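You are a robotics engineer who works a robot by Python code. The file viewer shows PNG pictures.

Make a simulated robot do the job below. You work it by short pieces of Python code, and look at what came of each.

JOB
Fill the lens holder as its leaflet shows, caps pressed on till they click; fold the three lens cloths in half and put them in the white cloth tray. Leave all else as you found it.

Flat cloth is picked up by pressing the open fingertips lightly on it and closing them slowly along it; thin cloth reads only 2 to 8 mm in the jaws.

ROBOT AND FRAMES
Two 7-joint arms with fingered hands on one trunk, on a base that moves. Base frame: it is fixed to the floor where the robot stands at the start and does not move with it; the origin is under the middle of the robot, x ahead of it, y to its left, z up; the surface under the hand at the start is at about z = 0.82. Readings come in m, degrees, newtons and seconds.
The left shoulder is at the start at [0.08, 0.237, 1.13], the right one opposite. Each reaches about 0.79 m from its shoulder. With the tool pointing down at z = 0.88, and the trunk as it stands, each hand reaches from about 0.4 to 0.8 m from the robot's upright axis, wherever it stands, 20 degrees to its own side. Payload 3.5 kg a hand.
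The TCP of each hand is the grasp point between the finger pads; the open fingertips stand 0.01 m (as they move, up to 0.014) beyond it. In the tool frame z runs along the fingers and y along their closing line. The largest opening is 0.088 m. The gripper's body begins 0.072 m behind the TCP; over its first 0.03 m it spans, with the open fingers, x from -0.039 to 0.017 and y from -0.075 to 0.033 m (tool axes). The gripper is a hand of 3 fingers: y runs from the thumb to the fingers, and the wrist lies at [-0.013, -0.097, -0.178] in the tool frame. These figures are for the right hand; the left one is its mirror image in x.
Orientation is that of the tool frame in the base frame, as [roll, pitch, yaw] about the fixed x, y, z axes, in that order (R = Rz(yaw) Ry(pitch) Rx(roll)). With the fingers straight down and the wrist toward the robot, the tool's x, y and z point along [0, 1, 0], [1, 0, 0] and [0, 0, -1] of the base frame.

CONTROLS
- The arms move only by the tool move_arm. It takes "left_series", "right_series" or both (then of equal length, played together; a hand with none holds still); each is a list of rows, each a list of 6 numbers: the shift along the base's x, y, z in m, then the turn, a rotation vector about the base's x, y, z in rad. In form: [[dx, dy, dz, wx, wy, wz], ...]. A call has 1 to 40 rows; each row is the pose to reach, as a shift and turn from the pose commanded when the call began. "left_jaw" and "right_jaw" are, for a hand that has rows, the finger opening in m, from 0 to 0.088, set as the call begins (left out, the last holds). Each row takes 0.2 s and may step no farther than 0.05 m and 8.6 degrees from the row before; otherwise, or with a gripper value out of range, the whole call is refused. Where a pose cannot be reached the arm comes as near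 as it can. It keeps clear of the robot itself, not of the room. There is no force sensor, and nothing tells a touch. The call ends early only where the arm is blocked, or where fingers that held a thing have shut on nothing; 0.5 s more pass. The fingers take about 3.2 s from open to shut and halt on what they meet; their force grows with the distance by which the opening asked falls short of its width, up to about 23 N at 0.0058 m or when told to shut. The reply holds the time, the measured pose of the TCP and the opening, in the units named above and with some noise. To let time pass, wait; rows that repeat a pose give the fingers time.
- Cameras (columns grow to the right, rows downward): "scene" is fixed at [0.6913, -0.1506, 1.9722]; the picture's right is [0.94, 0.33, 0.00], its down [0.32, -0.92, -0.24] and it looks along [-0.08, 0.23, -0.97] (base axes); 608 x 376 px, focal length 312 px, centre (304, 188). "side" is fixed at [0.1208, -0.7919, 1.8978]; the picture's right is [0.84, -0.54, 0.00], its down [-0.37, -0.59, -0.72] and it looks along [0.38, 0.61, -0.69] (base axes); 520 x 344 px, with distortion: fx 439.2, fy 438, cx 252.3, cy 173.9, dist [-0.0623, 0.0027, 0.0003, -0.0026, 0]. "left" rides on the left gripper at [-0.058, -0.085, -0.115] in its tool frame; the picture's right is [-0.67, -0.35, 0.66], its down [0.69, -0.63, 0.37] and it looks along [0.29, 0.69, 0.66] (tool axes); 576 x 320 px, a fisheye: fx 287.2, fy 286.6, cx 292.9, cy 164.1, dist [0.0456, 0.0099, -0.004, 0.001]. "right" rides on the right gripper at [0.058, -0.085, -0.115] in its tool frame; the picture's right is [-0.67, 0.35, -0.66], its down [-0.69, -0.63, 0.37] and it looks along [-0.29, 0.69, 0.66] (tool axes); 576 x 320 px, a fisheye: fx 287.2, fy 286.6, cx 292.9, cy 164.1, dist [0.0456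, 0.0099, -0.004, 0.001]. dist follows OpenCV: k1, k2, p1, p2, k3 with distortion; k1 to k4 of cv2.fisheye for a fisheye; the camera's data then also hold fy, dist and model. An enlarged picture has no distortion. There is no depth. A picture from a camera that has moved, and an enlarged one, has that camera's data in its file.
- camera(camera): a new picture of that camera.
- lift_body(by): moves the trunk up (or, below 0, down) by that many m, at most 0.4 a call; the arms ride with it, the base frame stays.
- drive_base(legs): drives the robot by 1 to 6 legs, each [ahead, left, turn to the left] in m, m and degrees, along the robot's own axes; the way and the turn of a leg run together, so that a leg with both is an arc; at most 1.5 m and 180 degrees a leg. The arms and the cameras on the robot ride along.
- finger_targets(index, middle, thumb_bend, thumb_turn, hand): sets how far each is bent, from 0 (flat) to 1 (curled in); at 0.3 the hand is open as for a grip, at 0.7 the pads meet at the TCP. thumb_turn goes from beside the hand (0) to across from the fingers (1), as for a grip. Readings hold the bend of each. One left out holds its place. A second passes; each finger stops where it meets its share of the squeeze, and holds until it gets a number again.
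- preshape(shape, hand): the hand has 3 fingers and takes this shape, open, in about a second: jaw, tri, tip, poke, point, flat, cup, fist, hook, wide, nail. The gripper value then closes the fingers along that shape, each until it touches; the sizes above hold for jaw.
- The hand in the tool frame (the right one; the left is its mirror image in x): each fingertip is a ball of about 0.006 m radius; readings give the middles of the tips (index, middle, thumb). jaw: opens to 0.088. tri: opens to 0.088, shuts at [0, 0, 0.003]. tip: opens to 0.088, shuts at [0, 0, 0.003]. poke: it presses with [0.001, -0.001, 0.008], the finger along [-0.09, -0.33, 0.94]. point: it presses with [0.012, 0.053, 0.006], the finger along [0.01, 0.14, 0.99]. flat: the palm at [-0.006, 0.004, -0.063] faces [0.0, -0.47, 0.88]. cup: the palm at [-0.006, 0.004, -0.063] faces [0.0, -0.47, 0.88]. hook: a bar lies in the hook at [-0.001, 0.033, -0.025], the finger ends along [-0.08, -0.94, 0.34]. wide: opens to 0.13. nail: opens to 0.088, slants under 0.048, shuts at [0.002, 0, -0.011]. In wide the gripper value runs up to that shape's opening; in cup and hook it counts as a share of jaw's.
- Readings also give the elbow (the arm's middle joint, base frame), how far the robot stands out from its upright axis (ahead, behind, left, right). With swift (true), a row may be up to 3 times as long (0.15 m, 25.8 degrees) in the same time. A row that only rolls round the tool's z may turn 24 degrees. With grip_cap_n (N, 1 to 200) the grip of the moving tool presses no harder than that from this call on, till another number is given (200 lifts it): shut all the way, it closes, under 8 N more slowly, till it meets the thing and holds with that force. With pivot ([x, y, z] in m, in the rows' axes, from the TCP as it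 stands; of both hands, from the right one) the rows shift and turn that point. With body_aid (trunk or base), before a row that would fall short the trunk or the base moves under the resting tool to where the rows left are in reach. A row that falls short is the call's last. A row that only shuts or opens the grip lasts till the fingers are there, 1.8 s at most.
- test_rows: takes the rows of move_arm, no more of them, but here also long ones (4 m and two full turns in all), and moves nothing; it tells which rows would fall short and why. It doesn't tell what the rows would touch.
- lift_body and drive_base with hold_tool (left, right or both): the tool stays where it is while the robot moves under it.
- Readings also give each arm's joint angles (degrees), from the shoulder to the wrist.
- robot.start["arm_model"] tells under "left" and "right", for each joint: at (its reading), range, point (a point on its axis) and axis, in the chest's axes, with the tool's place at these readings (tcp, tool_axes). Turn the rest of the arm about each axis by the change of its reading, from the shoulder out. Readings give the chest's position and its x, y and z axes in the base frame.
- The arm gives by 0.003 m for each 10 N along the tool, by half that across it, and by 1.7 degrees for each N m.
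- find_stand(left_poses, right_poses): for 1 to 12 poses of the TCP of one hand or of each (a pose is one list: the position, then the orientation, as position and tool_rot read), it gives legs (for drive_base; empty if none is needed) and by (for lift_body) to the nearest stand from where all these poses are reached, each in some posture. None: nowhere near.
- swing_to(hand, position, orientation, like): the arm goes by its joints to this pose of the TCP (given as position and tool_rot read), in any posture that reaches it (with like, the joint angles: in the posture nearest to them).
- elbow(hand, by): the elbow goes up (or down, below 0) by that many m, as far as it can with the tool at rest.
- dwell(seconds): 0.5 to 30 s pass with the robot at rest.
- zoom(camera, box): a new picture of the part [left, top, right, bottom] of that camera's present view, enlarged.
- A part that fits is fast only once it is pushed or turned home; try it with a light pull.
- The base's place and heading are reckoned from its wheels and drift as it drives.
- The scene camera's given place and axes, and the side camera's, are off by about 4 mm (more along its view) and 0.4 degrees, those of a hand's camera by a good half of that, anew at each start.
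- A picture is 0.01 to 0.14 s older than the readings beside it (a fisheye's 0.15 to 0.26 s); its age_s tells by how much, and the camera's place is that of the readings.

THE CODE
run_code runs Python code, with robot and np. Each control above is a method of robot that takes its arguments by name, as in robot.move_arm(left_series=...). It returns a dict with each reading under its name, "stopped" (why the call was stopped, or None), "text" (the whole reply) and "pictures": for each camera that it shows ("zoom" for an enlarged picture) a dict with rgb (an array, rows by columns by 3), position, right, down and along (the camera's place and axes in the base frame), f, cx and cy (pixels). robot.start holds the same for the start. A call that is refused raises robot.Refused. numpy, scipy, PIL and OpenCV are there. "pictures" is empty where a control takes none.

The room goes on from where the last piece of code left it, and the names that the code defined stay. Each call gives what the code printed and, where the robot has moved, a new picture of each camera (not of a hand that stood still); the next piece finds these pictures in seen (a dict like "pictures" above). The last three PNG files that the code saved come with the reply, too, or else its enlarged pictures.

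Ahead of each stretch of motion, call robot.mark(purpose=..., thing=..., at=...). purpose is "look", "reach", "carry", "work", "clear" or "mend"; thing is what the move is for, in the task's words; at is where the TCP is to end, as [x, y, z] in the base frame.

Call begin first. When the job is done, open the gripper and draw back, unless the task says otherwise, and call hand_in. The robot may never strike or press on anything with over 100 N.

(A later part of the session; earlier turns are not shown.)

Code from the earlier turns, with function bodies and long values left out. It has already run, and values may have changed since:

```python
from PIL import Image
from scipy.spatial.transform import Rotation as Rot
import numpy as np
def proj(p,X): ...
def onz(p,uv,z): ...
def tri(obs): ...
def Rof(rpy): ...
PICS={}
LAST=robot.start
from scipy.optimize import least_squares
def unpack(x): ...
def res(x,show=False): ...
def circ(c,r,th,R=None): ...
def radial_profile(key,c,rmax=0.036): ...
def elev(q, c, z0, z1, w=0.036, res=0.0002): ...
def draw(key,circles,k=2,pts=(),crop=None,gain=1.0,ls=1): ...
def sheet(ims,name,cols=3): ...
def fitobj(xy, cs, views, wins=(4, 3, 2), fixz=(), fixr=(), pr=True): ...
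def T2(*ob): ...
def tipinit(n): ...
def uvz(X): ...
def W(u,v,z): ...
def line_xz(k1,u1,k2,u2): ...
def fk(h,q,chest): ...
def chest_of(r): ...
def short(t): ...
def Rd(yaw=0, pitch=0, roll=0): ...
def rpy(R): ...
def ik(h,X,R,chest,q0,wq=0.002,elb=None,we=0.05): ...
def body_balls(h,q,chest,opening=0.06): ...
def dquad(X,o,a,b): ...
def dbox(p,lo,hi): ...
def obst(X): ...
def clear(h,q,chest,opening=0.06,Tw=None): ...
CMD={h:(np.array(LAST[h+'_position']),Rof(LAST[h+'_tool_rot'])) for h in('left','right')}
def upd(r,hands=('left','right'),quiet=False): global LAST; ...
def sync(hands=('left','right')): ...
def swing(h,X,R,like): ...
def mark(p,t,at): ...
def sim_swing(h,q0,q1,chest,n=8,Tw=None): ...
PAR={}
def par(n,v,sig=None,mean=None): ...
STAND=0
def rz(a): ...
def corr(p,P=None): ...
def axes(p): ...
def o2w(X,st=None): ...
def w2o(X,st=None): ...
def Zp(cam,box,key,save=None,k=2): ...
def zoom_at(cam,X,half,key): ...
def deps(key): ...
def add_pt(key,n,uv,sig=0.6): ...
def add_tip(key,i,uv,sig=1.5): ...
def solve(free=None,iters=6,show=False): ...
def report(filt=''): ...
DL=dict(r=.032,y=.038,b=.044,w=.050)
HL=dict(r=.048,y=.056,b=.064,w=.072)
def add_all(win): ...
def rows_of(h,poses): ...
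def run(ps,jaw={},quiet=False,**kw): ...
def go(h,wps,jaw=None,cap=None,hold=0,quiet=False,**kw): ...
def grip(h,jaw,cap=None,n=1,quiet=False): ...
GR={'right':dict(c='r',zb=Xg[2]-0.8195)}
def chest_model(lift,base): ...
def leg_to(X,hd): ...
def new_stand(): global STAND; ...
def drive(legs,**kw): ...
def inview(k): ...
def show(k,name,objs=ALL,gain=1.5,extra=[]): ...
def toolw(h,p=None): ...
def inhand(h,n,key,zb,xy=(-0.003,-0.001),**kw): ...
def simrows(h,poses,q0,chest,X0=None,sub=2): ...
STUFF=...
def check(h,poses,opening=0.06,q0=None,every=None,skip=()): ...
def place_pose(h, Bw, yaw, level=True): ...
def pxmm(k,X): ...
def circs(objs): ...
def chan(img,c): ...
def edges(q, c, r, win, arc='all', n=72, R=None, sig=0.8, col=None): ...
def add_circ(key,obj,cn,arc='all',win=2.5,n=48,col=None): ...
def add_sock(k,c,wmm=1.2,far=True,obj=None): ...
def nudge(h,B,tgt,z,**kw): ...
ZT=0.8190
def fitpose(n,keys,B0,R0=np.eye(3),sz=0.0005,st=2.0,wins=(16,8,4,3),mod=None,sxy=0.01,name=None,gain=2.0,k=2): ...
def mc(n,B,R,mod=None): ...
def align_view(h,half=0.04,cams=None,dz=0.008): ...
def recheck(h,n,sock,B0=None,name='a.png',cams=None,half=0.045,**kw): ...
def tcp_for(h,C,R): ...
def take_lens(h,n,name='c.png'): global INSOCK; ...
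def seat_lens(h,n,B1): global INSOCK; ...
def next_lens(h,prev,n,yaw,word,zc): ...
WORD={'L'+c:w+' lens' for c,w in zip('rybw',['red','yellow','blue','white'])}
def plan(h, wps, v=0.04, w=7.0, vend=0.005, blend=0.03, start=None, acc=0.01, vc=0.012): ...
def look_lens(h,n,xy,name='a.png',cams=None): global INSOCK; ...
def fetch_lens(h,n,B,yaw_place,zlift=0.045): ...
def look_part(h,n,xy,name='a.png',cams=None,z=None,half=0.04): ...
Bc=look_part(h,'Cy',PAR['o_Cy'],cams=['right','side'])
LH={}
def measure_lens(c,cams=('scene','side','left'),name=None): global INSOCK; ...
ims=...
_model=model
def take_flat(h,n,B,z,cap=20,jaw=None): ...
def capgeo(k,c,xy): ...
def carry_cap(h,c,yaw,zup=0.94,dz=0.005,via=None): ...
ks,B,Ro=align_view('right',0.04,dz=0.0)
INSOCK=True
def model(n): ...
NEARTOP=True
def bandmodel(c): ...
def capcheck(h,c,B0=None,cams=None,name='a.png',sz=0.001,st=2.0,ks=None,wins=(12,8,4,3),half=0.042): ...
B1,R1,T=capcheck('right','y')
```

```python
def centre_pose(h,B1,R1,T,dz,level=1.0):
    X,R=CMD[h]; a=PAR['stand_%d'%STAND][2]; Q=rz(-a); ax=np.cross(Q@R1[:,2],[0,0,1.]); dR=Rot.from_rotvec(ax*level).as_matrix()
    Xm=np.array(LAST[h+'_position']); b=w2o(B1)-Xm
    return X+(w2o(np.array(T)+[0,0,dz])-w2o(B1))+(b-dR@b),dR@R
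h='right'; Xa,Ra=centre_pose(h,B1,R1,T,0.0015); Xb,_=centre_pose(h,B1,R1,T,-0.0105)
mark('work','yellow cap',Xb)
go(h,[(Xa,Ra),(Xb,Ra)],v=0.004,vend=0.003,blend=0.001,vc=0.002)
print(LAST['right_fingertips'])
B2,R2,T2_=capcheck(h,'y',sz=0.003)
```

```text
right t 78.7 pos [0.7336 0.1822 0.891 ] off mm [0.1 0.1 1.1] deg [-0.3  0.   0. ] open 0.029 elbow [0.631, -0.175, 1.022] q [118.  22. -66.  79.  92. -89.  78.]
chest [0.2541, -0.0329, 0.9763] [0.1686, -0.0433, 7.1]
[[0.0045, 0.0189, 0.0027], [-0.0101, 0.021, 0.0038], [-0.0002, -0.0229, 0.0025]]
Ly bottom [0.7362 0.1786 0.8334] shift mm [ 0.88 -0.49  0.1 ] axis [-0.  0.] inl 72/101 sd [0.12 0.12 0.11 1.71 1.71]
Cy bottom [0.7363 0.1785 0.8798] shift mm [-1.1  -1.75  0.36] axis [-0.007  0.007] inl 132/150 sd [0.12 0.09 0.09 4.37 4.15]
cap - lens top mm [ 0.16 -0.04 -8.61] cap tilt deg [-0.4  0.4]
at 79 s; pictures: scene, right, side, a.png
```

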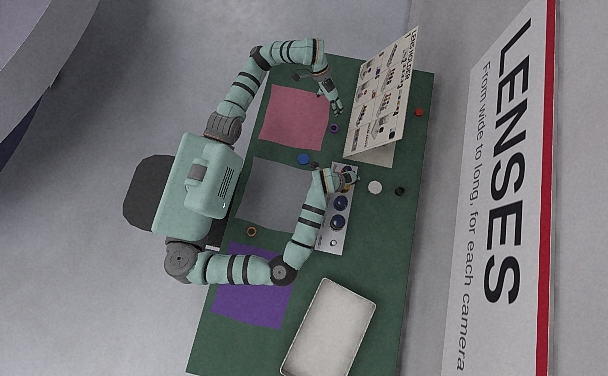

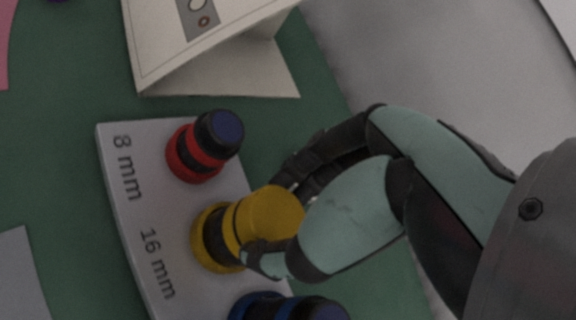

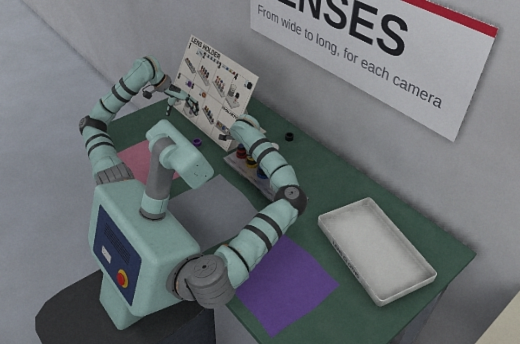

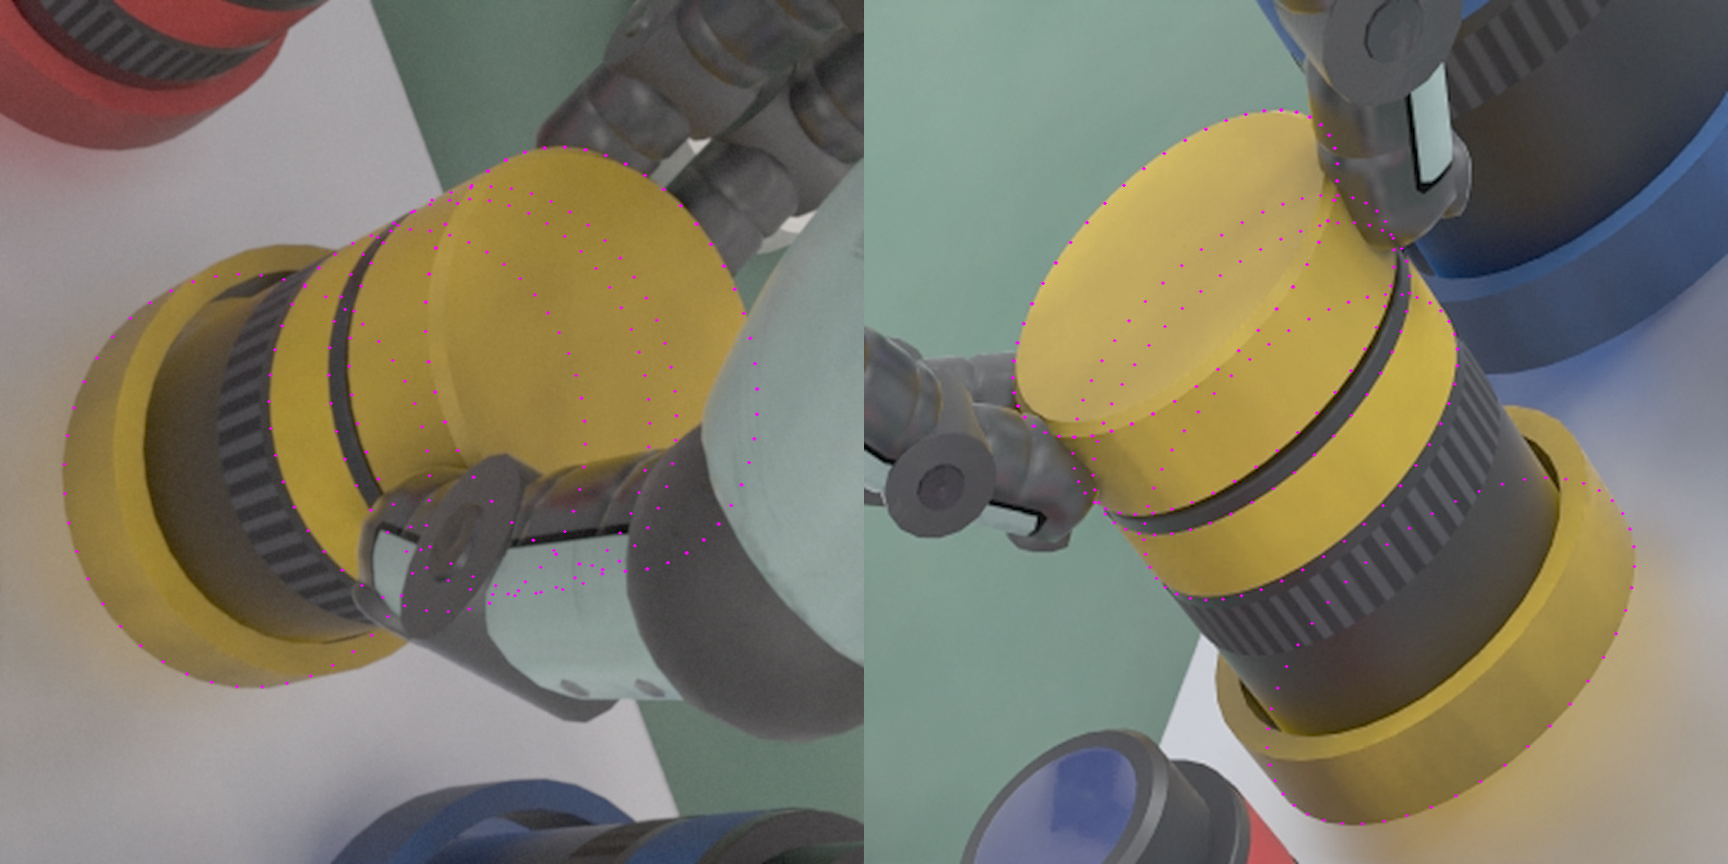

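```python
go(h,[(Xb-[0,0,0.006],Ra)],v=0.003,vend=0.002)
print(LAST['right_fingertips'])
B3,R3,_=capcheck(h,'y',B0=B2-[0,0,0.0008],sz=0.003)
```

```text
right t 79.5 pos [0.7331 0.1825 0.8889] off mm [-0.4  0.4  5. ] deg [-0.2 -0.   0. ] open 0.0283 elbow [0.631, -0.176, 1.02] q [118.  22. -66.  79.  91. -88.  78.]
chest [0.2533, -0.033, 0.9764] [0.1686, -0.0433, 7.1]
[[0.0037, 0.0189, 0.0027], [-0.0085, 0.0214, 0.0029], [0.0002, -0.0232, 0.003]]
Ly bottom [0.7363 0.1785 0.8334] shift mm [ 0.99 -0.55  0.07] axis [-0.  0.] inl 72/100 sd [0.12 0.12 0.11 1.72 1.7 ]
Cy bottom [0.7363 0.1783 0.8795] shift mm [ 0.05 -0.18  0.47] axis [-0.003  0.018] inl 132/146 sd [0.13 0.09 0.1  4.59 4.29]
cap - lens top mm [ 0.1  -0.17 -8.91] cap tilt deg [-0.2  1. ]
at 80 s; pictures: scene, side, a.png
```

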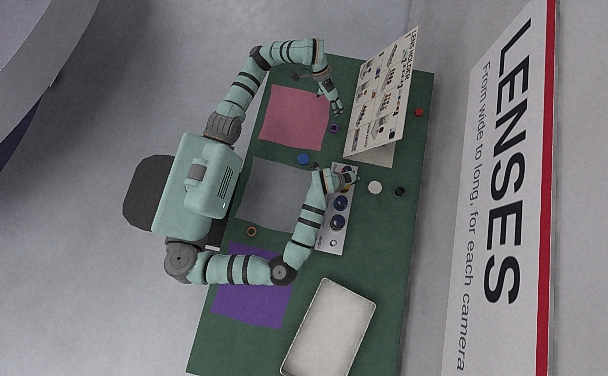

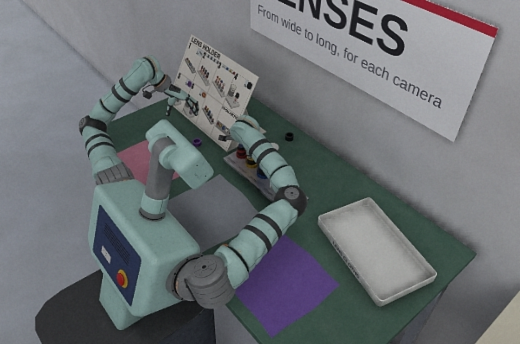

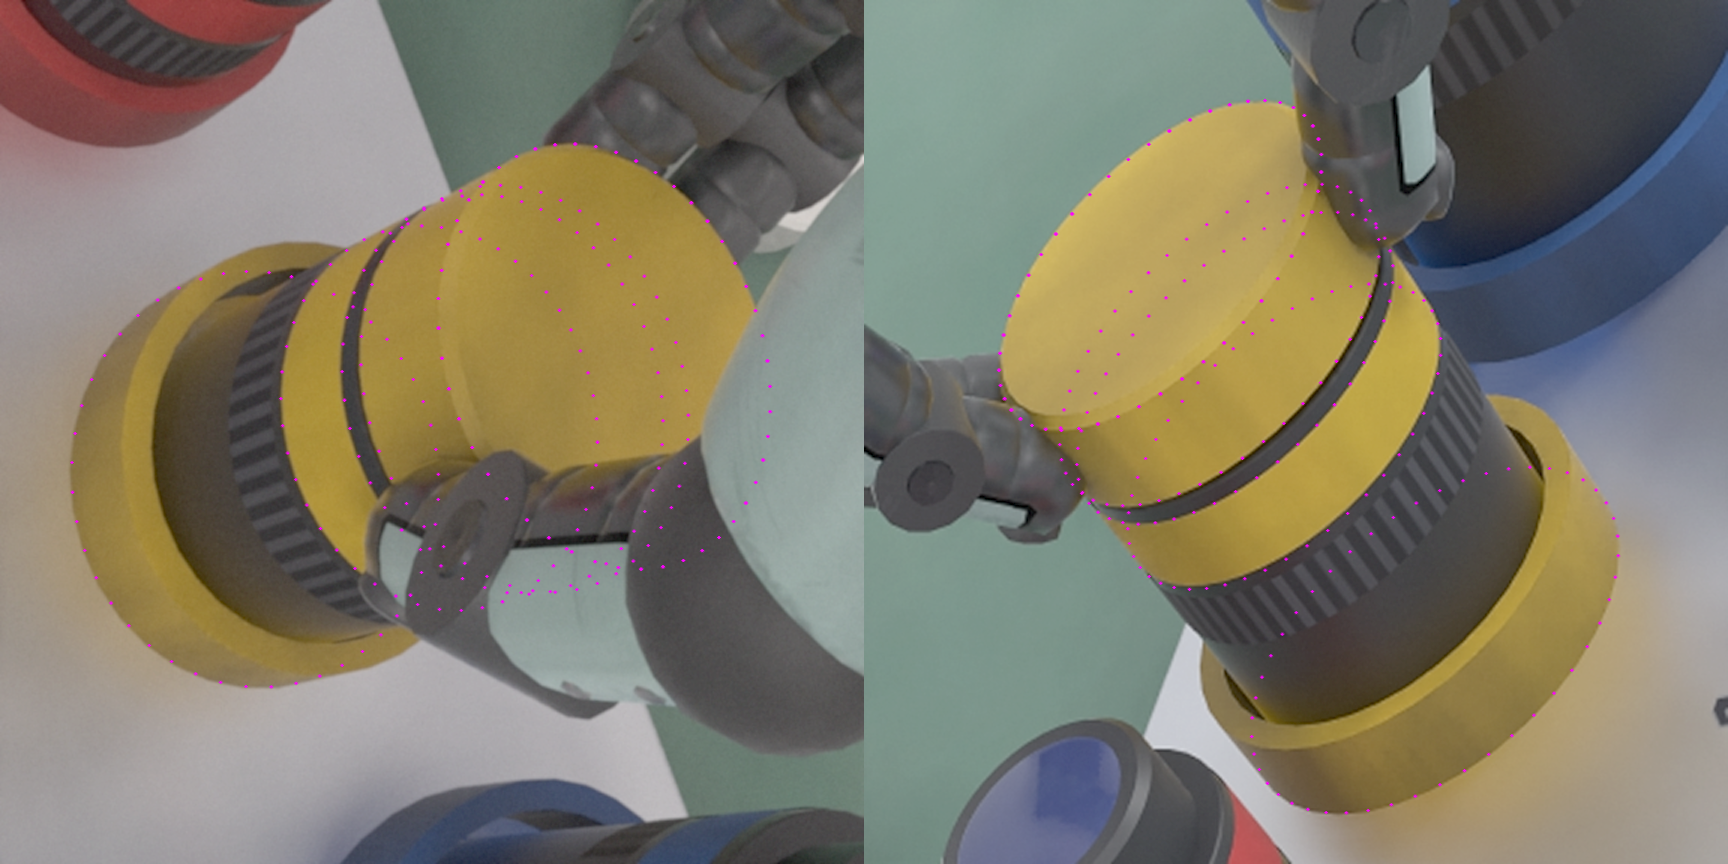

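```python
Xp=CMD[h][0].copy(); zc_=LAST['right_position'][2]
go(h,[([Xp[0],Xp[1],zc_+0.0035],None)],v=0.005)
def pullcheck(h,c,B0,cams=None,name='a.png'):
    ks,B,Ro=align_view(h,0.042,cams,dz=-0.012)
    hk=[k for k in ks if PICS[k]['cam'] in('left','right')]
    for k in hk: deps(k)
    for wmm in(2,1):
        for k in hk: add_sock(k,c,wmm,far=False)
        solve(free=['pose_'+PICS[k]['pose'] for k in hk],iters=4)
    out=[]
    for dz in(0,0.003):
        BL,RL=fitpose('L'+c,ks,LH[c]-[0,0,HL[c]-dz],sz=0.003,st=0.5,sxy=0.001,mod=bandmodel(c),wins=(10,6,3)); out.append(BL[2])
    B1,R1=fitpose('C'+c,ks,B0+[0,0,0.003],sz=0.002,st=1.0,wins=(10,6,3))
    print('lens rose mm',np.round((np.array(out)-(LH[c][2]-HL[c]))*1000,1),'cap rose',round((B1[2]-B0[2])*1000,1))
    sheet([draw(k,[],gain=1.6,k=1.5) for k in ks],name,len(ks))
pullcheck(h,'y',B3)
```

```text
right t 80.4 pos [0.7339 0.1823 0.8914] off mm [ 0.4  0.2 -1. ] deg [-0.3  0.   0. ] open 0.0276 elbow [0.631, -0.176, 1.022] q [118.  22. -66.  79.  92. -89.  78.]
chest [0.2553, -0.0327, 0.9759] [0.1686, -0.0433, 7.1]
Ly bottom [0.7357 0.178  0.8341] shift mm [ 0.4  -1.07  0.79] axis [ 0.001 -0.005] inl 13/24 sd [0.4  0.34 0.3  7.53 8.  ]
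Ly bottom [0.7365 0.1785 0.8354] shift mm [ 1.27 -0.6  -0.94] axis [0.003 0.001] inl 72/100 sd [0.29 0.3  0.15 6.72 6.13]
Cy bottom [0.7355 0.1782 0.8818] shift mm [-0.89 -0.19 -0.74] axis [0.019 0.005] inl 62/80 sd [0.18 0.12 0.2  8.83 6.6 ]
lens rose mm [0.8 2.1] cap rose 2.3
at 81 s; pictures: scene, right, side, a.png
```

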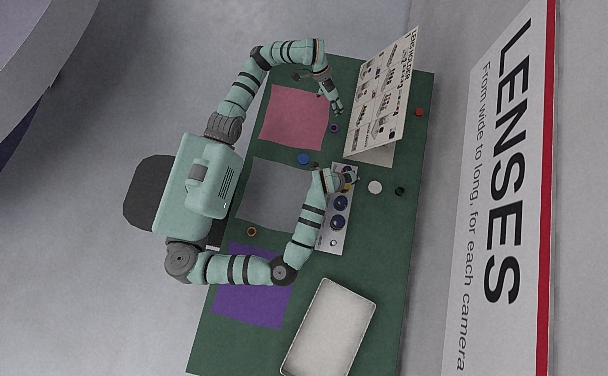

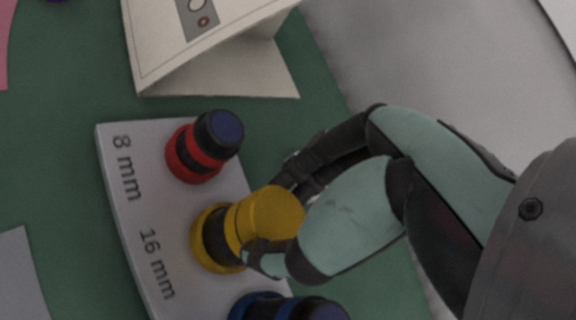

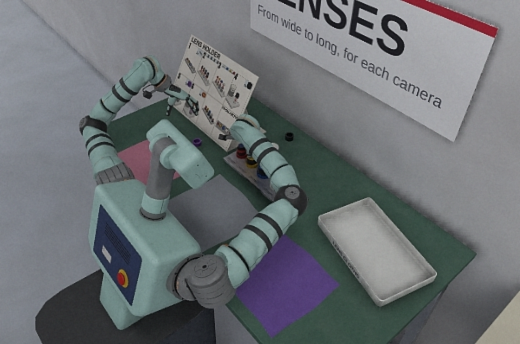

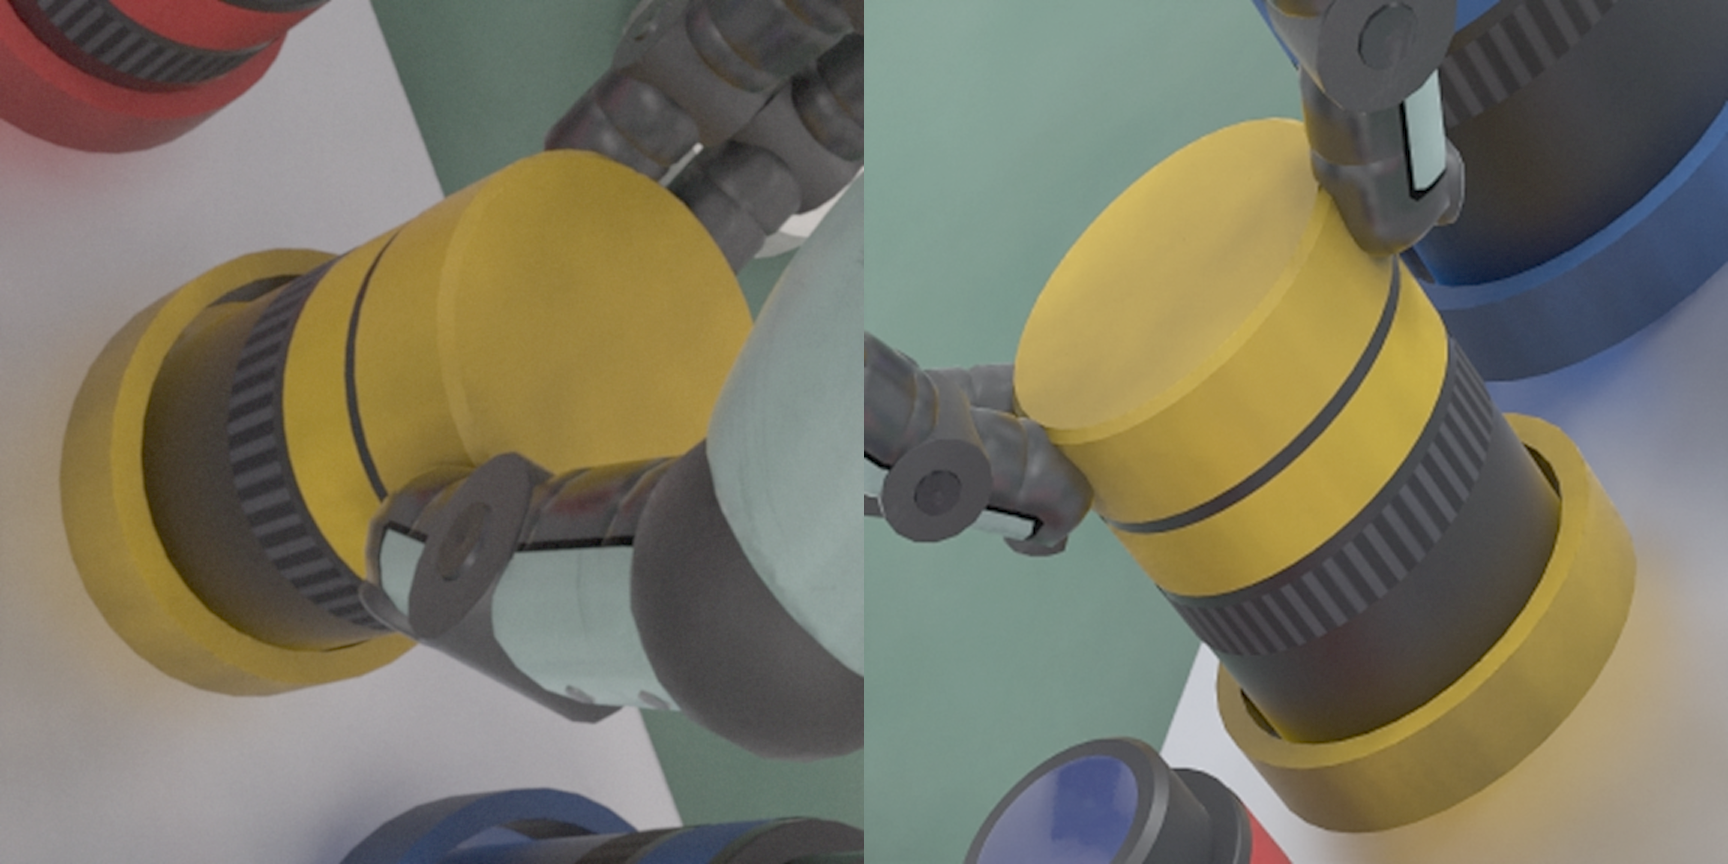

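```python
ks=['right_80.4','left_80.4']
BL,RL=fitpose('Ly',ks,[0.7365,0.1785,0.8354],sz=0.003,st=0.5,sxy=0.001,mod=bandmodel('y'),wins=(4,3))
Bq,Rq=fitpose('Cy',ks,BL+[0,0,HL['y']-0.010],sz=0.001,st=0.5,sxy=0.001,wins=(5,3)); print((Bq-BL)*1000-[0,0,HL['y']*1000])
X,R=CMD[h]; Xd=X-[0,0,0.0033]
Rn=Rd(45); Xn=tcp_for(h,[*PAR['o_Cw'],0.868],Rn)
STUFF['Ly']=(*PAR['o_Sy'],.0195,0.892)
p2=plan(h,[([X[0],X[1],0.928],None),([Xn[0]-0.005,Xn[1],0.925],Rn),(Xn,Rn)],blend=0.02,start=(Xd,R)); 
check(h,p2+plan(h,[([Xn[0],Xn[1],0.8305],None)],start=(Xn,Rn)),0.07,skip=())
```

```text
Ly bottom [0.7367 0.1784 0.8354] shift mm [ 0.19 -0.12 -0.01] axis [0.    0.002] inl 72/100 sd [0.29 0.3  0.15 6.71 6.11]
Cy bottom [0.7368 0.1785 0.88  ] shift mm [ 0.11  0.16 -0.4 ] axis [ 0.006 -0.   ] inl 107/150 sd [0.12 0.09 0.1  3.74 4.04]
[  0.1095   0.1618 -10.3977]
right 18 rows; end q [121.  -4. -63.  12.  97. -67.  23.] elbow [ 0.5689 -0.0546  0.9969] {'wall': (0.14, 'finger', 17), 'table': (0.055, 'palm', 17), 'leaflet': (-0.012, 'finger', 11), 'post': (0.109, 'fore', 17), 'Lr': (0.007, 'thumb', 11), 'Ly': (0.016, 'finger', 0), 'Lb': (0.031, 'thumb', 0), 'Lw': (0.056, 'wrist', 17)}
   right hand would fall short: row 8, 9, 10, 11, 12, 13, 14, 15, 16, 17, 18 (row 8: the arm would meet the robot's body; short by 0.01 m and 0.0 degrees; no clear posture reaches the last pose from here; it does with the base 0.1 m ahead and 0.0 to the left; it does with the tool turned by [30.0, 0.0, 0.0] degrees about the base a
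at 81 s; pictures: scene, side
```

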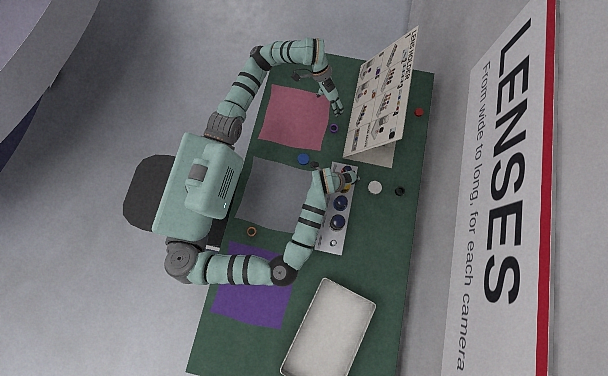

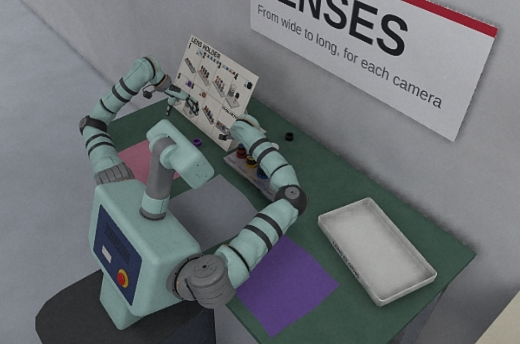

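```python
Xpark=np.array([0.70,-0.17,0.97]); Rpark=Rd(62)
pr=plan('right',[([X[0],X[1],0.935],None),([0.715,0.0,0.965],None),(Xpark,Rpark)],blend=0.03,start=(Xd,R),vend=0.01); check('right',pr,0.055)
Rl=Rd(-62); Xl=tcp_for('left',[*PAR['o_Cb'],0.868],Rl)
pl=plan('left',[(Xl+[0.003,0.02,0.035],Rl),(Xl,Rl)]); 
Xg=np.array([Xl[0],Xl[1],0.8305]); p3=plan('left',[(Xg,None)],start=(Xl,Rl))
X4=np.array([0.7426,0.113,0.913]); p4=plan('left',[(Xg+[0,0,0.05],None),(X4+[0,0,0.025],Rd(-25)),(X4,Rd(-25))],start=(Xg,Rl))
qs=check('left',pl+p3+p4,0.06,skip=('Lb',)); print([np.round(fk('left',q,chest_of(LAST))[2][3][2],3) for q in qs[::3]]); print(np.round(qs[len(pl)+len(p3)-1]))
for yw in(10,20,30):
    X5=np.array([*PAR['o_Cw'],0.8305]); p5=plan('left',[(X4+[0,0,0.03],None),(X5+[0,0,0.10],Rd(yw)),(X5,Rd(yw))],start=(X4,Rd(-25)))
    q5=simrows('left',p5,qs[-1],chest_of(LAST)); print(yw,np.round(q5[-1]),[min((clear('left',q,chest_of(LAST),0.07,o2w)[k] for q in q5)) for k in('leaflet','table')],fk('left',q5[-1],chest_of(LAST))[2][3])
```

```text
right 19 rows; end q [ 94.  85. -37. 115. 136. -90.  30.] elbow [ 0.5317 -0.4883  1.0319] {'wall': (0.255, 'finger', 0), 'table': (0.113, 'upper', 17), 'leaflet': (0.081, 'finger', 0), 'post': (0.076, 'finger', 11), 'Lr': (0.034, 'finger', 0), 'Ly': (0.01, 'finger', 0), 'Lb': (0.03, 'thumb', 0), 'Lw': (0.048, 'finger', 7)}
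   every row is in reach
left 34 rows; end q [  95.   55.  -40.  108.  104. -105.   70.] elbow [0.5279 0.3872 0.9673] {'wall': (0.252, 'finger', 32), 'table': (0.004, 'upper', 16), 'leaflet': (0.123, 'finger', 0), 'post': (0.113, 'finger', 33), 'Lr': (0.086, 'finger', 24), 'Ly': (0.037, 'finger', 25), 'Lw': (0.029, 'finger', 33)}
   left hand would fall short: row 28, 29, 30, 31, 32, 33, 34 (row 28: the arm would meet the other arm; short by 0.012 m and 2.0 degrees; the last pose is in reach with the trunk moved by 0.15 m; with body_aid the robot looks for a place from which the rows are in reach)
[np.float64(0.962), np.float64(0.946), np.float64(0.936), np.float64(0.922), np.float64(0.906), np.float64(0.879), np.float64(0.902), np.float64(0.933), np.float64(0.953), np.float64(0.97), np.float64(0.982), np.float64(0.967)]
[ 33.  72.  12. 136. 131. -99.  18.]
10 [ 90.  53. -48.  87.  82. -98.  81.] [(0.025, 'wrist'), (0.054, 'palm')] [0.5282 0.3832 0.9382]
20 [  93.   52.  -53.   86.   82. -104.   95.] [(0.04, 'wrist'), (0.054, 'palm')] [0.5348 0.376  0.9496]
30 [  97.   51.  -58.   85.   85. -109.  108.] [(0.054, 'wrist'), (0.054, 'palm')] [0.5423 0.366  0.9614]
at 81 s; pictures: scene, side
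```

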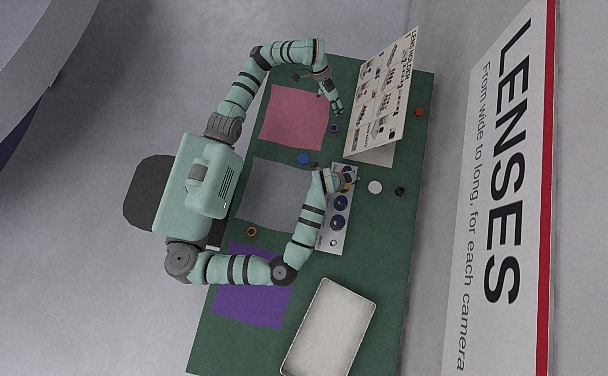

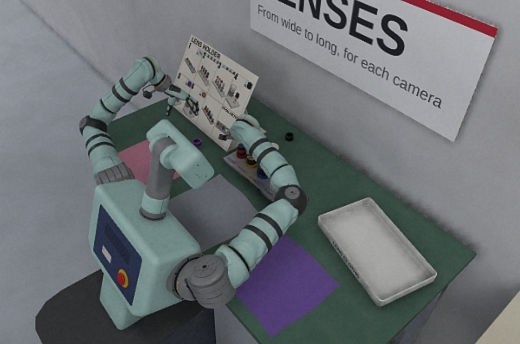

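```python
def ik_off(h):
    x,_,_,_=fk(h,LAST[h+'_joint angles'],chest_of(LAST)); return np.array(LAST[h+'_position'])-x
def swing_plan(h,X,R,elb,q0=None,n=7):
    ch=chest_of(LAST); q,e,a=ik(h,X-ik_off(h),R,ch,q0 if q0 is not None else LAST[h+'_joint angles'],elb=np.array(elb),we=0.1); print(np.round(q),round(e,4),round(a,2))
    sim_swing(h,LAST[h+'_joint angles'],q,ch,n,o2w); return q
Xl=tcp_for('left',[*PAR['o_Cb'],0.875],Rl)
q=swing_plan('left',Xl,Rl,[0.35,0.5,1.06])
qq=simrows('left',plan('left',[([Xl[0],Xl[1],0.8305],None)],start=(Xl,Rl))+p4,q,chest_of(LAST)); print([np.round(fk('left',a,chest_of(LAST))[2][3][2],3) for a in qq[::3]],np.round(qq[-1]))
mark('work','yellow cap',Xd); go('right',[(Xd,None)],v=0.004,quiet=True)
mark('clear','yellow cap',Xpark); grip('right',0.054,quiet=True); run({'right':pr})
mark('reach','blue cap',[Xl[0],Xl[1],0.8305]); swing('left',Xl,Rl,q)
Bc=look_part('left','Cb',PAR['o_Cb'])
```

```text
[ 10. 105.  27. 132. 142. -66.  -5.] 0.0 0.0
[0.5823 0.4074 0.9754] [0.291  0.5111 0.9649] {'wall': (0.373, 'finger'), 'table': (0.096, 'upper'), 'leaflet': (0.121, 'finger')}
[0.5838 0.3766 0.9651] [0.2873 0.5109 0.9778] {'wall': (0.378, 'finger'), 'table': (0.105, 'upper'), 'leaflet': (0.12, 'finger')}
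[0.5828 0.3461 0.9515] [0.2848 0.51   0.9908] {'wall': (0.385, 'finger'), 'table': (0.107, 'upper'), 'leaflet': (0.12, 'finger')}
[0.579  0.3164 0.9353] [0.2834 0.5085 1.0037] {'wall': (0.396, 'finger'), 'table': (0.107, 'upper'), 'leaflet': (0.121, 'finger')}
[0.572  0.2878 0.9172] [0.2831 0.5063 1.0164] {'wall': (0.41, 'finger'), 'table': (0.108, 'upper'), 'leaflet': (0.126, 'finger')}
[0.5618 0.2606 0.898 ] [0.284  0.5036 1.0289] {'wall': (0.418, 'wrist'), 'table': (0.108, 'upper'), 'leaflet': (0.138, 'finger')}
[0.5484 0.235  0.8786] [0.2859 0.5003 1.0411] {'wall': (0.425, 'wrist'), 'table': (0.102, 'palm'), 'leaflet': (0.156, 'finger')}
[np.float64(1.044), np.float64(1.048), np.float64(1.046), np.float64(1.109), np.float64(1.181), np.float64(1.184), np.float64(1.169), np.float64(1.149)] [-26. 147.  57.  99. 123. -44.  42.]
right t 87.5 pos [ 0.7003 -0.1701  0.9694] off mm [ 0.3 -0.1 -0.6] deg [0.1 0.2 0. ] open 0.0532 elbow [0.53, -0.49, 1.033] q [ 95.  86. -39. 115. 135. -89.  30.]
chest [0.2546, -0.0343, 0.9761] [0.1686, -0.0433, 7.1]
left t 88.9 pos [0.5521 0.2364 0.875 ] off mm [0.3 0.  0. ] deg [ 0.1 -0.   0.1] open 0.0878 elbow [0.284, 0.499, 1.042] q [  9. 105.  28. 131. 142. -66.  -6.]
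chest [0.2546, -0.0345, 0.9758] [0.1686, -0.0433, 7.1]
Cb bottom [0.5554 0.2354 0.8187] shift mm [ 0.02 -1.45 -0.29] axis [0. 0.] inl 94/95 sd [0.13 0.09 0.23 1.7  1.69]
in tool [0.001  0.0013 0.0563]
at 89 s; pictures: scene, right, left, side, a.png
```

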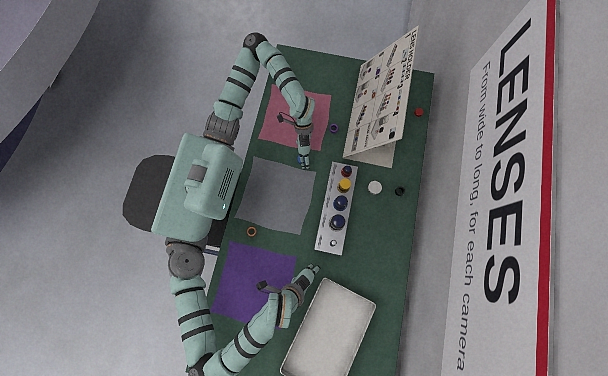

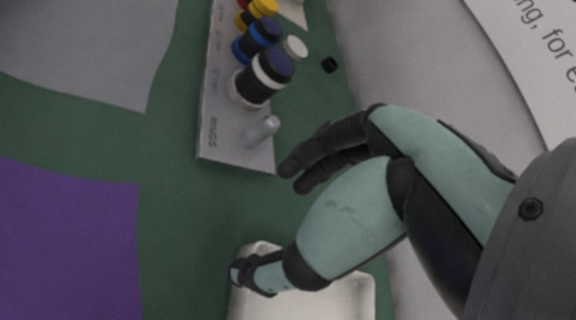

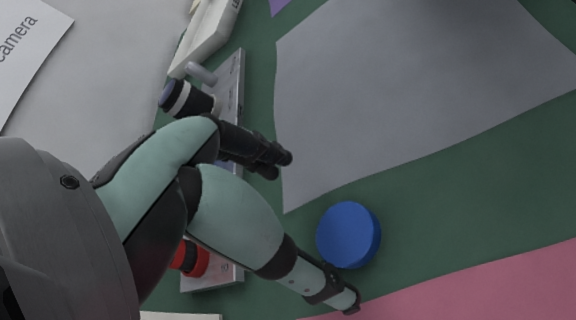

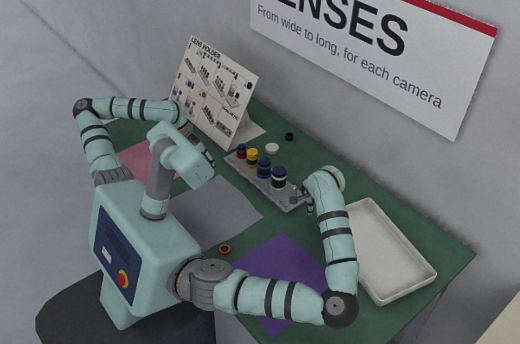

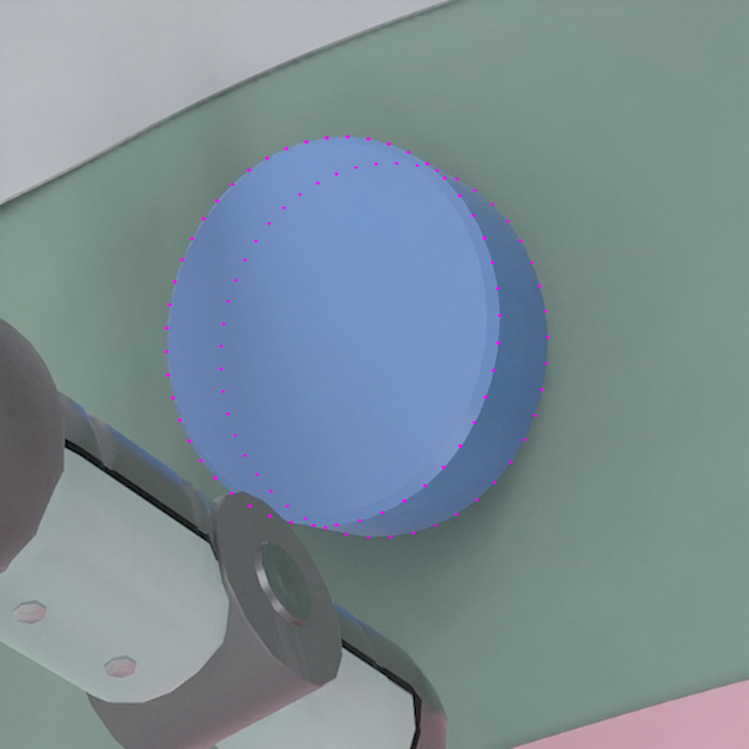

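```python
def take_flat(h,n,B,z,cap=20,jaw=None,v=0.015):
    Rn=CMD[h][1]; off=np.array(LAST[h+'_position'])-CMD[h][0]
    Xn=tcp_for(h,[*B[:2],z],Rn)-off; D=DL[n[1]]+0.001 if n[0]=='C' else 0.033
    mark('reach',WORD[n],Xn); go(h,[(Xn,None)],v=v,vend=0.004,jaw=jaw or D+0.014)
    grip(h,0.0,cap=cap); print(LAST[h+'_fingertips'])
    X,R=toolw(h); k='g_%s'%LAST['time']; zoom_at(h,X-[0,0,0.005],0.038,k)
    return inhand(h,n,k,X[2]-ZT-0.0002,xy=(-0.0015,0),name='a.png',k=1.4,st=1.5)
take_flat('left','Cb',Bc,0.8307,jaw=0.055,v=0.008)
h='left'; Xg=CMD[h][0]; Xh,Rh=place_pose(h,LH['b']+[0,0,0.005],-20,level=False)
pp=plan(h,[(Xg+[0,0,0.04],None),([Xh[0]-0.06,Xh[1]+0.04,0.94],None),([Xh[0],Xh[1],0.94],Rh),(Xh,Rh)],vend=0.004,blend=0.02); check(h,pp,0.05,skip=('Lb',))
qlift=simrows(h,plan(h,[(Xg+[0,0,0.06],None)]),LAST['left_joint angles'],chest_of(LAST),LAST['left_position'])[-1]
q,e,a=ik(h,Xh+[0,0,0.03]-ik_off(h),Rh,chest_of(LAST),[95,55,-45,108,104,-105,70],elb=np.array([.52,.39,1.02]),we=0.1); print(np.round(qlift),np.round(q)); sim_swing(h,qlift,q,chest_of(LAST),9,o2w)
```

```text
left t 91.0 pos [0.5524 0.2347 0.8305] off mm [ 0.8 -0.2 -0.2] deg [0.  0.  0.1] open 0.0563 elbow [0.286, 0.498, 1.046] q [  6. 107.  20. 134. 134. -55. -12.]
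chest [0.2548, -0.0346, 0.9757] [0.1686, -0.0433, 7.1]
left t 92.7 pos [0.5523 0.2348 0.8306] off mm [ 0.7 -0.1 -0.1] deg [0.  0.  0.1] open 0.0343 elbow [0.286, 0.497, 1.046] q [  6. 107.  20. 134. 134. -55. -12.]
chest [0.2548, -0.0346, 0.9757] [0.1686, -0.0433, 7.1]
[[-0.0056, 0.022, 0.0031], [0.0103, 0.0221, 0.0034], [-0.0006, -0.0263, 0.0015]]
Cb bottom [0.5571 0.2364 0.8193] shift mm [1.73 1.31 0.13] axis [0.016 0.007] inl 54/55 sd [ 0.33  0.28  0.45 10.53  7.6 ]
in tool [ 3.6451 -0.3413 11.2744] [ 0.0172  0.0018 -0.9999]
left 22 rows; end q [-29. 147.  63. 101. 116. -51.  55.] elbow [0.424  0.38   1.1449] {'wall': (0.244, 'finger', 19), 'table': (0.072, 'palm', 0), 'leaflet': (0.12, 'palm', 19), 'post': (0.148, 'finger', 9), 'Lr': (0.074, 'thumb', 21), 'Ly': (0.032, 'thumb', 21), 'Lw': (0.067, 'finger', 8)}
   every row is in reach
[ 11. 106.  29. 130. 145. -69.  -4.] [ 106.   60.  -51.  107.  108. -101.   75.]
[0.5485 0.2334 0.8943] [0.2858 0.4971 1.046 ] {'wall': (0.425, 'wrist'), 'table': (0.109, 'upper'), 'leaflet': (0.162, 'finger')}
[0.5704 0.251  0.8985] [0.2909 0.504  1.017 ] {'wall': (0.413, 'wrist'), 'table': (0.107, 'upper'), 'leaflet': (0.135, 'finger')}
[0.5936 0.2581 0.8994] [0.3083 0.5064 0.9896] {'wall': (0.388, 'finger'), 'table': (0.105, 'upper'), 'leaflet': (0.11, 'finger')}
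[0.6188 0.2535 0.8991] [0.3367 0.5032 0.9677] {'wall': (0.36, 'finger'), 'table': (0.097, 'upper'), 'leaflet': (0.091, 'finger')}
[0.6454 0.2376 0.9   ] [0.3734 0.4936 0.9548] {'wall': (0.333, 'finger'), 'table': (0.086, 'upper'), 'leaflet': (0.084, 'finger')}
[0.6719 0.2121 0.9041] [0.4145 0.4771 0.9532] {'wall': (0.307, 'finger'), 'table': (0.084, 'upper'), 'leaflet': (0.085, 'palm')}
[0.6965 0.1797 0.9127] [0.4557 0.4537 0.964 ] {'wall': (0.286, 'finger'), 'table': (0.095, 'upper'), 'leaflet': (0.099, 'palm')}
[0.7183 0.1441 0.9264] [0.4927 0.4239 0.987 ] {'wall': (0.268, 'finger'), 'table': (0.108, 'upper'), 'leaflet': (0.124, 'flange')}
[0.7369 0.1086 0.9463] [0.5213 0.3886 1.0206] {'wall': (0.253, 'finger'), 'table': (0.116, 'upper'), 'leaflet': (0.164, 'flange')}
at 93 s; pictures: scene, left, side, a.png
```

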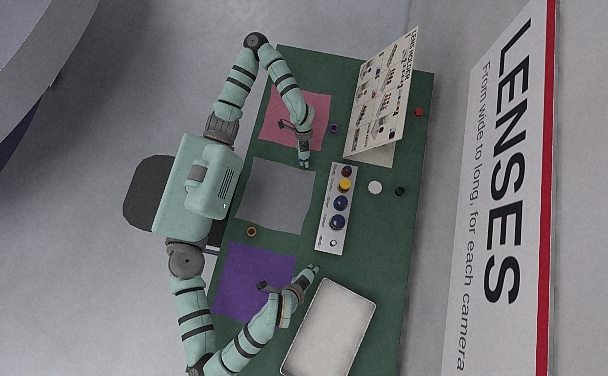

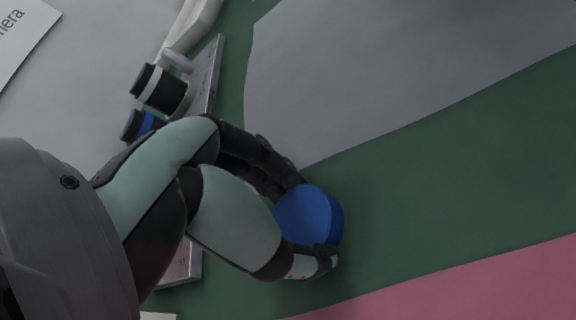

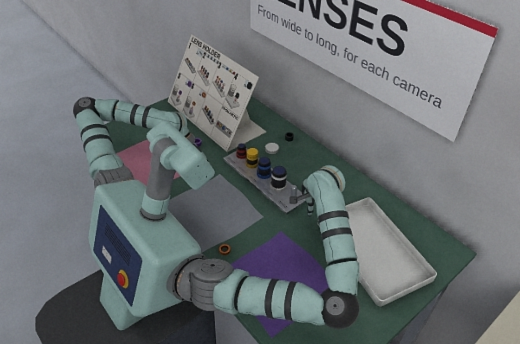

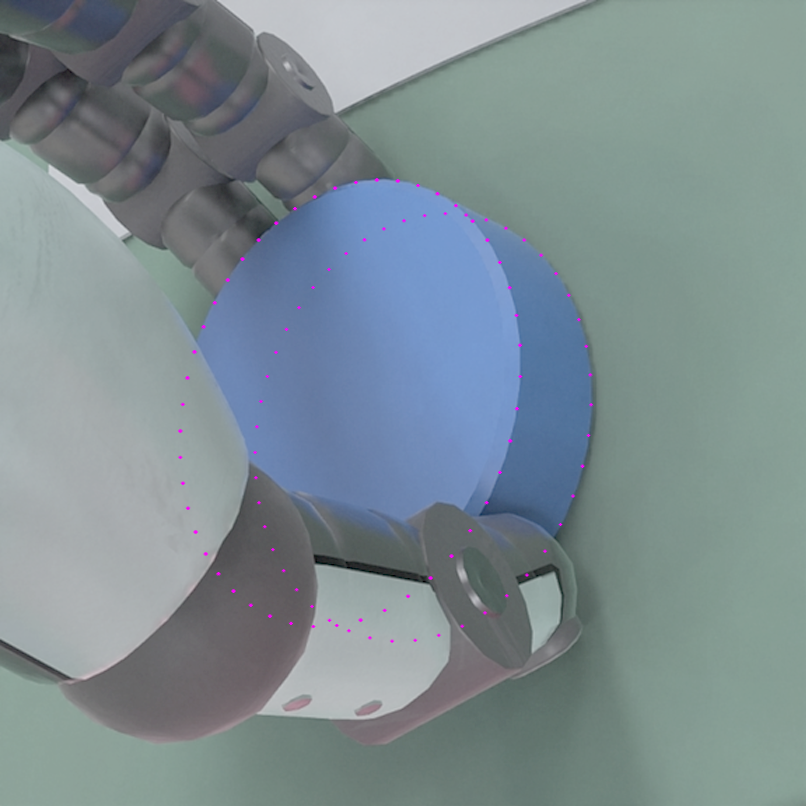

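```python
mark('carry','blue cap',Xh-[0,0,0.015])
go(h,[(Xg+[0.01,0,0.10],None)],v=0.03,vend=0.012)
q=swing_plan(h,Xh+[0,0,0.035],Rh,[.52,.39,1.02],q0=[106,60,-51,107,108,-101,75])
swing(h,Xh+[0,0,0.035],Rh,q)
go(h,[(Xh,Rh)],v=0.012,vend=0.004)
B1,R1,T=capcheck(h,'b',half=0.045)
```

```text
left t 94.3 pos [0.5611 0.2349 0.9307] off mm [-0.5 -0.   0. ] deg [0.1 0.  0.1] open 0.0325 elbow [0.29, 0.489, 1.07] q [ 15. 110.  30. 125. 153. -72.  -5.]
chest [0.2548, -0.0347, 0.9757] [0.1686, -0.0433, 7.1]
[ 106.   60.  -50.  107.  108. -102.   75.] 0.0 0.0
[0.5577 0.2335 0.9341] [0.2904 0.4883 1.0709] {'wall': (0.416, 'wrist'), 'table': (0.108, 'upper'), 'leaflet': (0.173, 'finger')}
[0.583  0.2613 0.9349] [0.2964 0.501  1.0297] {'wall': (0.401, 'finger'), 'table': (0.106, 'upper'), 'leaflet': (0.136, 'finger')}
[0.6127 0.2672 0.9289] [0.3249 0.5039 0.9927] {'wall': (0.365, 'finger'), 'table': (0.105, 'upper'), 'leaflet': (0.102, 'finger')}
[0.6469 0.2497 0.9229] [0.3709 0.4946 0.969 ] {'wall': (0.329, 'finger'), 'table': (0.098, 'upper'), 'leaflet': (0.081, 'finger')}
[0.6816 0.2124 0.9227] [0.426  0.4716 0.965 ] {'wall': (0.297, 'finger'), 'table': (0.096, 'upper'), 'leaflet': (0.086, 'palm')}
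[0.7123 0.1624 0.9316] [0.4798 0.4354 0.9831] {'wall': (0.271, 'finger'), 'table': (0.106, 'upper'), 'leaflet': (0.114, 'flange')}
[0.7366 0.1087 0.951 ] [0.5219 0.3875 1.0214] {'wall': (0.254, 'finger'), 'table': (0.116, 'upper'), 'leaflet': (0.166, 'flange')}
left t 96.8 pos [0.7393 0.1098 0.9476] off mm [-0.7 -0.4 -0. ] deg [ 0.1  0.3 -0. ] open 0.0325 elbow [0.521, 0.389, 1.021] q [ 106.   60.  -50.  107.  109. -102.   76.]
chest [0.2564, -0.0352, 0.9746] [0.1685, -0.0433, 7.1]
left t 98.3 pos [0.7393 0.1102 0.9129] off mm [-0.7  0.   0.3] deg [-0.   0.2 -0. ] open 0.0325 elbow [0.52, 0.394, 1.0] q [102.  60. -50. 110. 104. -99.  76.]
chest [0.2561, -0.0351, 0.9748] [0.1686, -0.0433, 7.1]
Lb bottom [0.743  0.1129 0.8333] shift mm [ 0.45 -0.16 -0.02] axis [-0. -0.] inl 49/49 sd [0.16 0.12 0.2  1.73 1.73]
Cb bottom [0.7404 0.1132 0.9038] shift mm [-1.38  0.04  2.19] axis [ 0.013 -0.007] inl 92/110 sd [0.12 0.18 0.1  3.18 4.22]
cap - lens top mm [-2.55  0.26  7.47] cap tilt deg [ 0.7 -0.4]
at 98 s; pictures: scene, left, side, a.png
```

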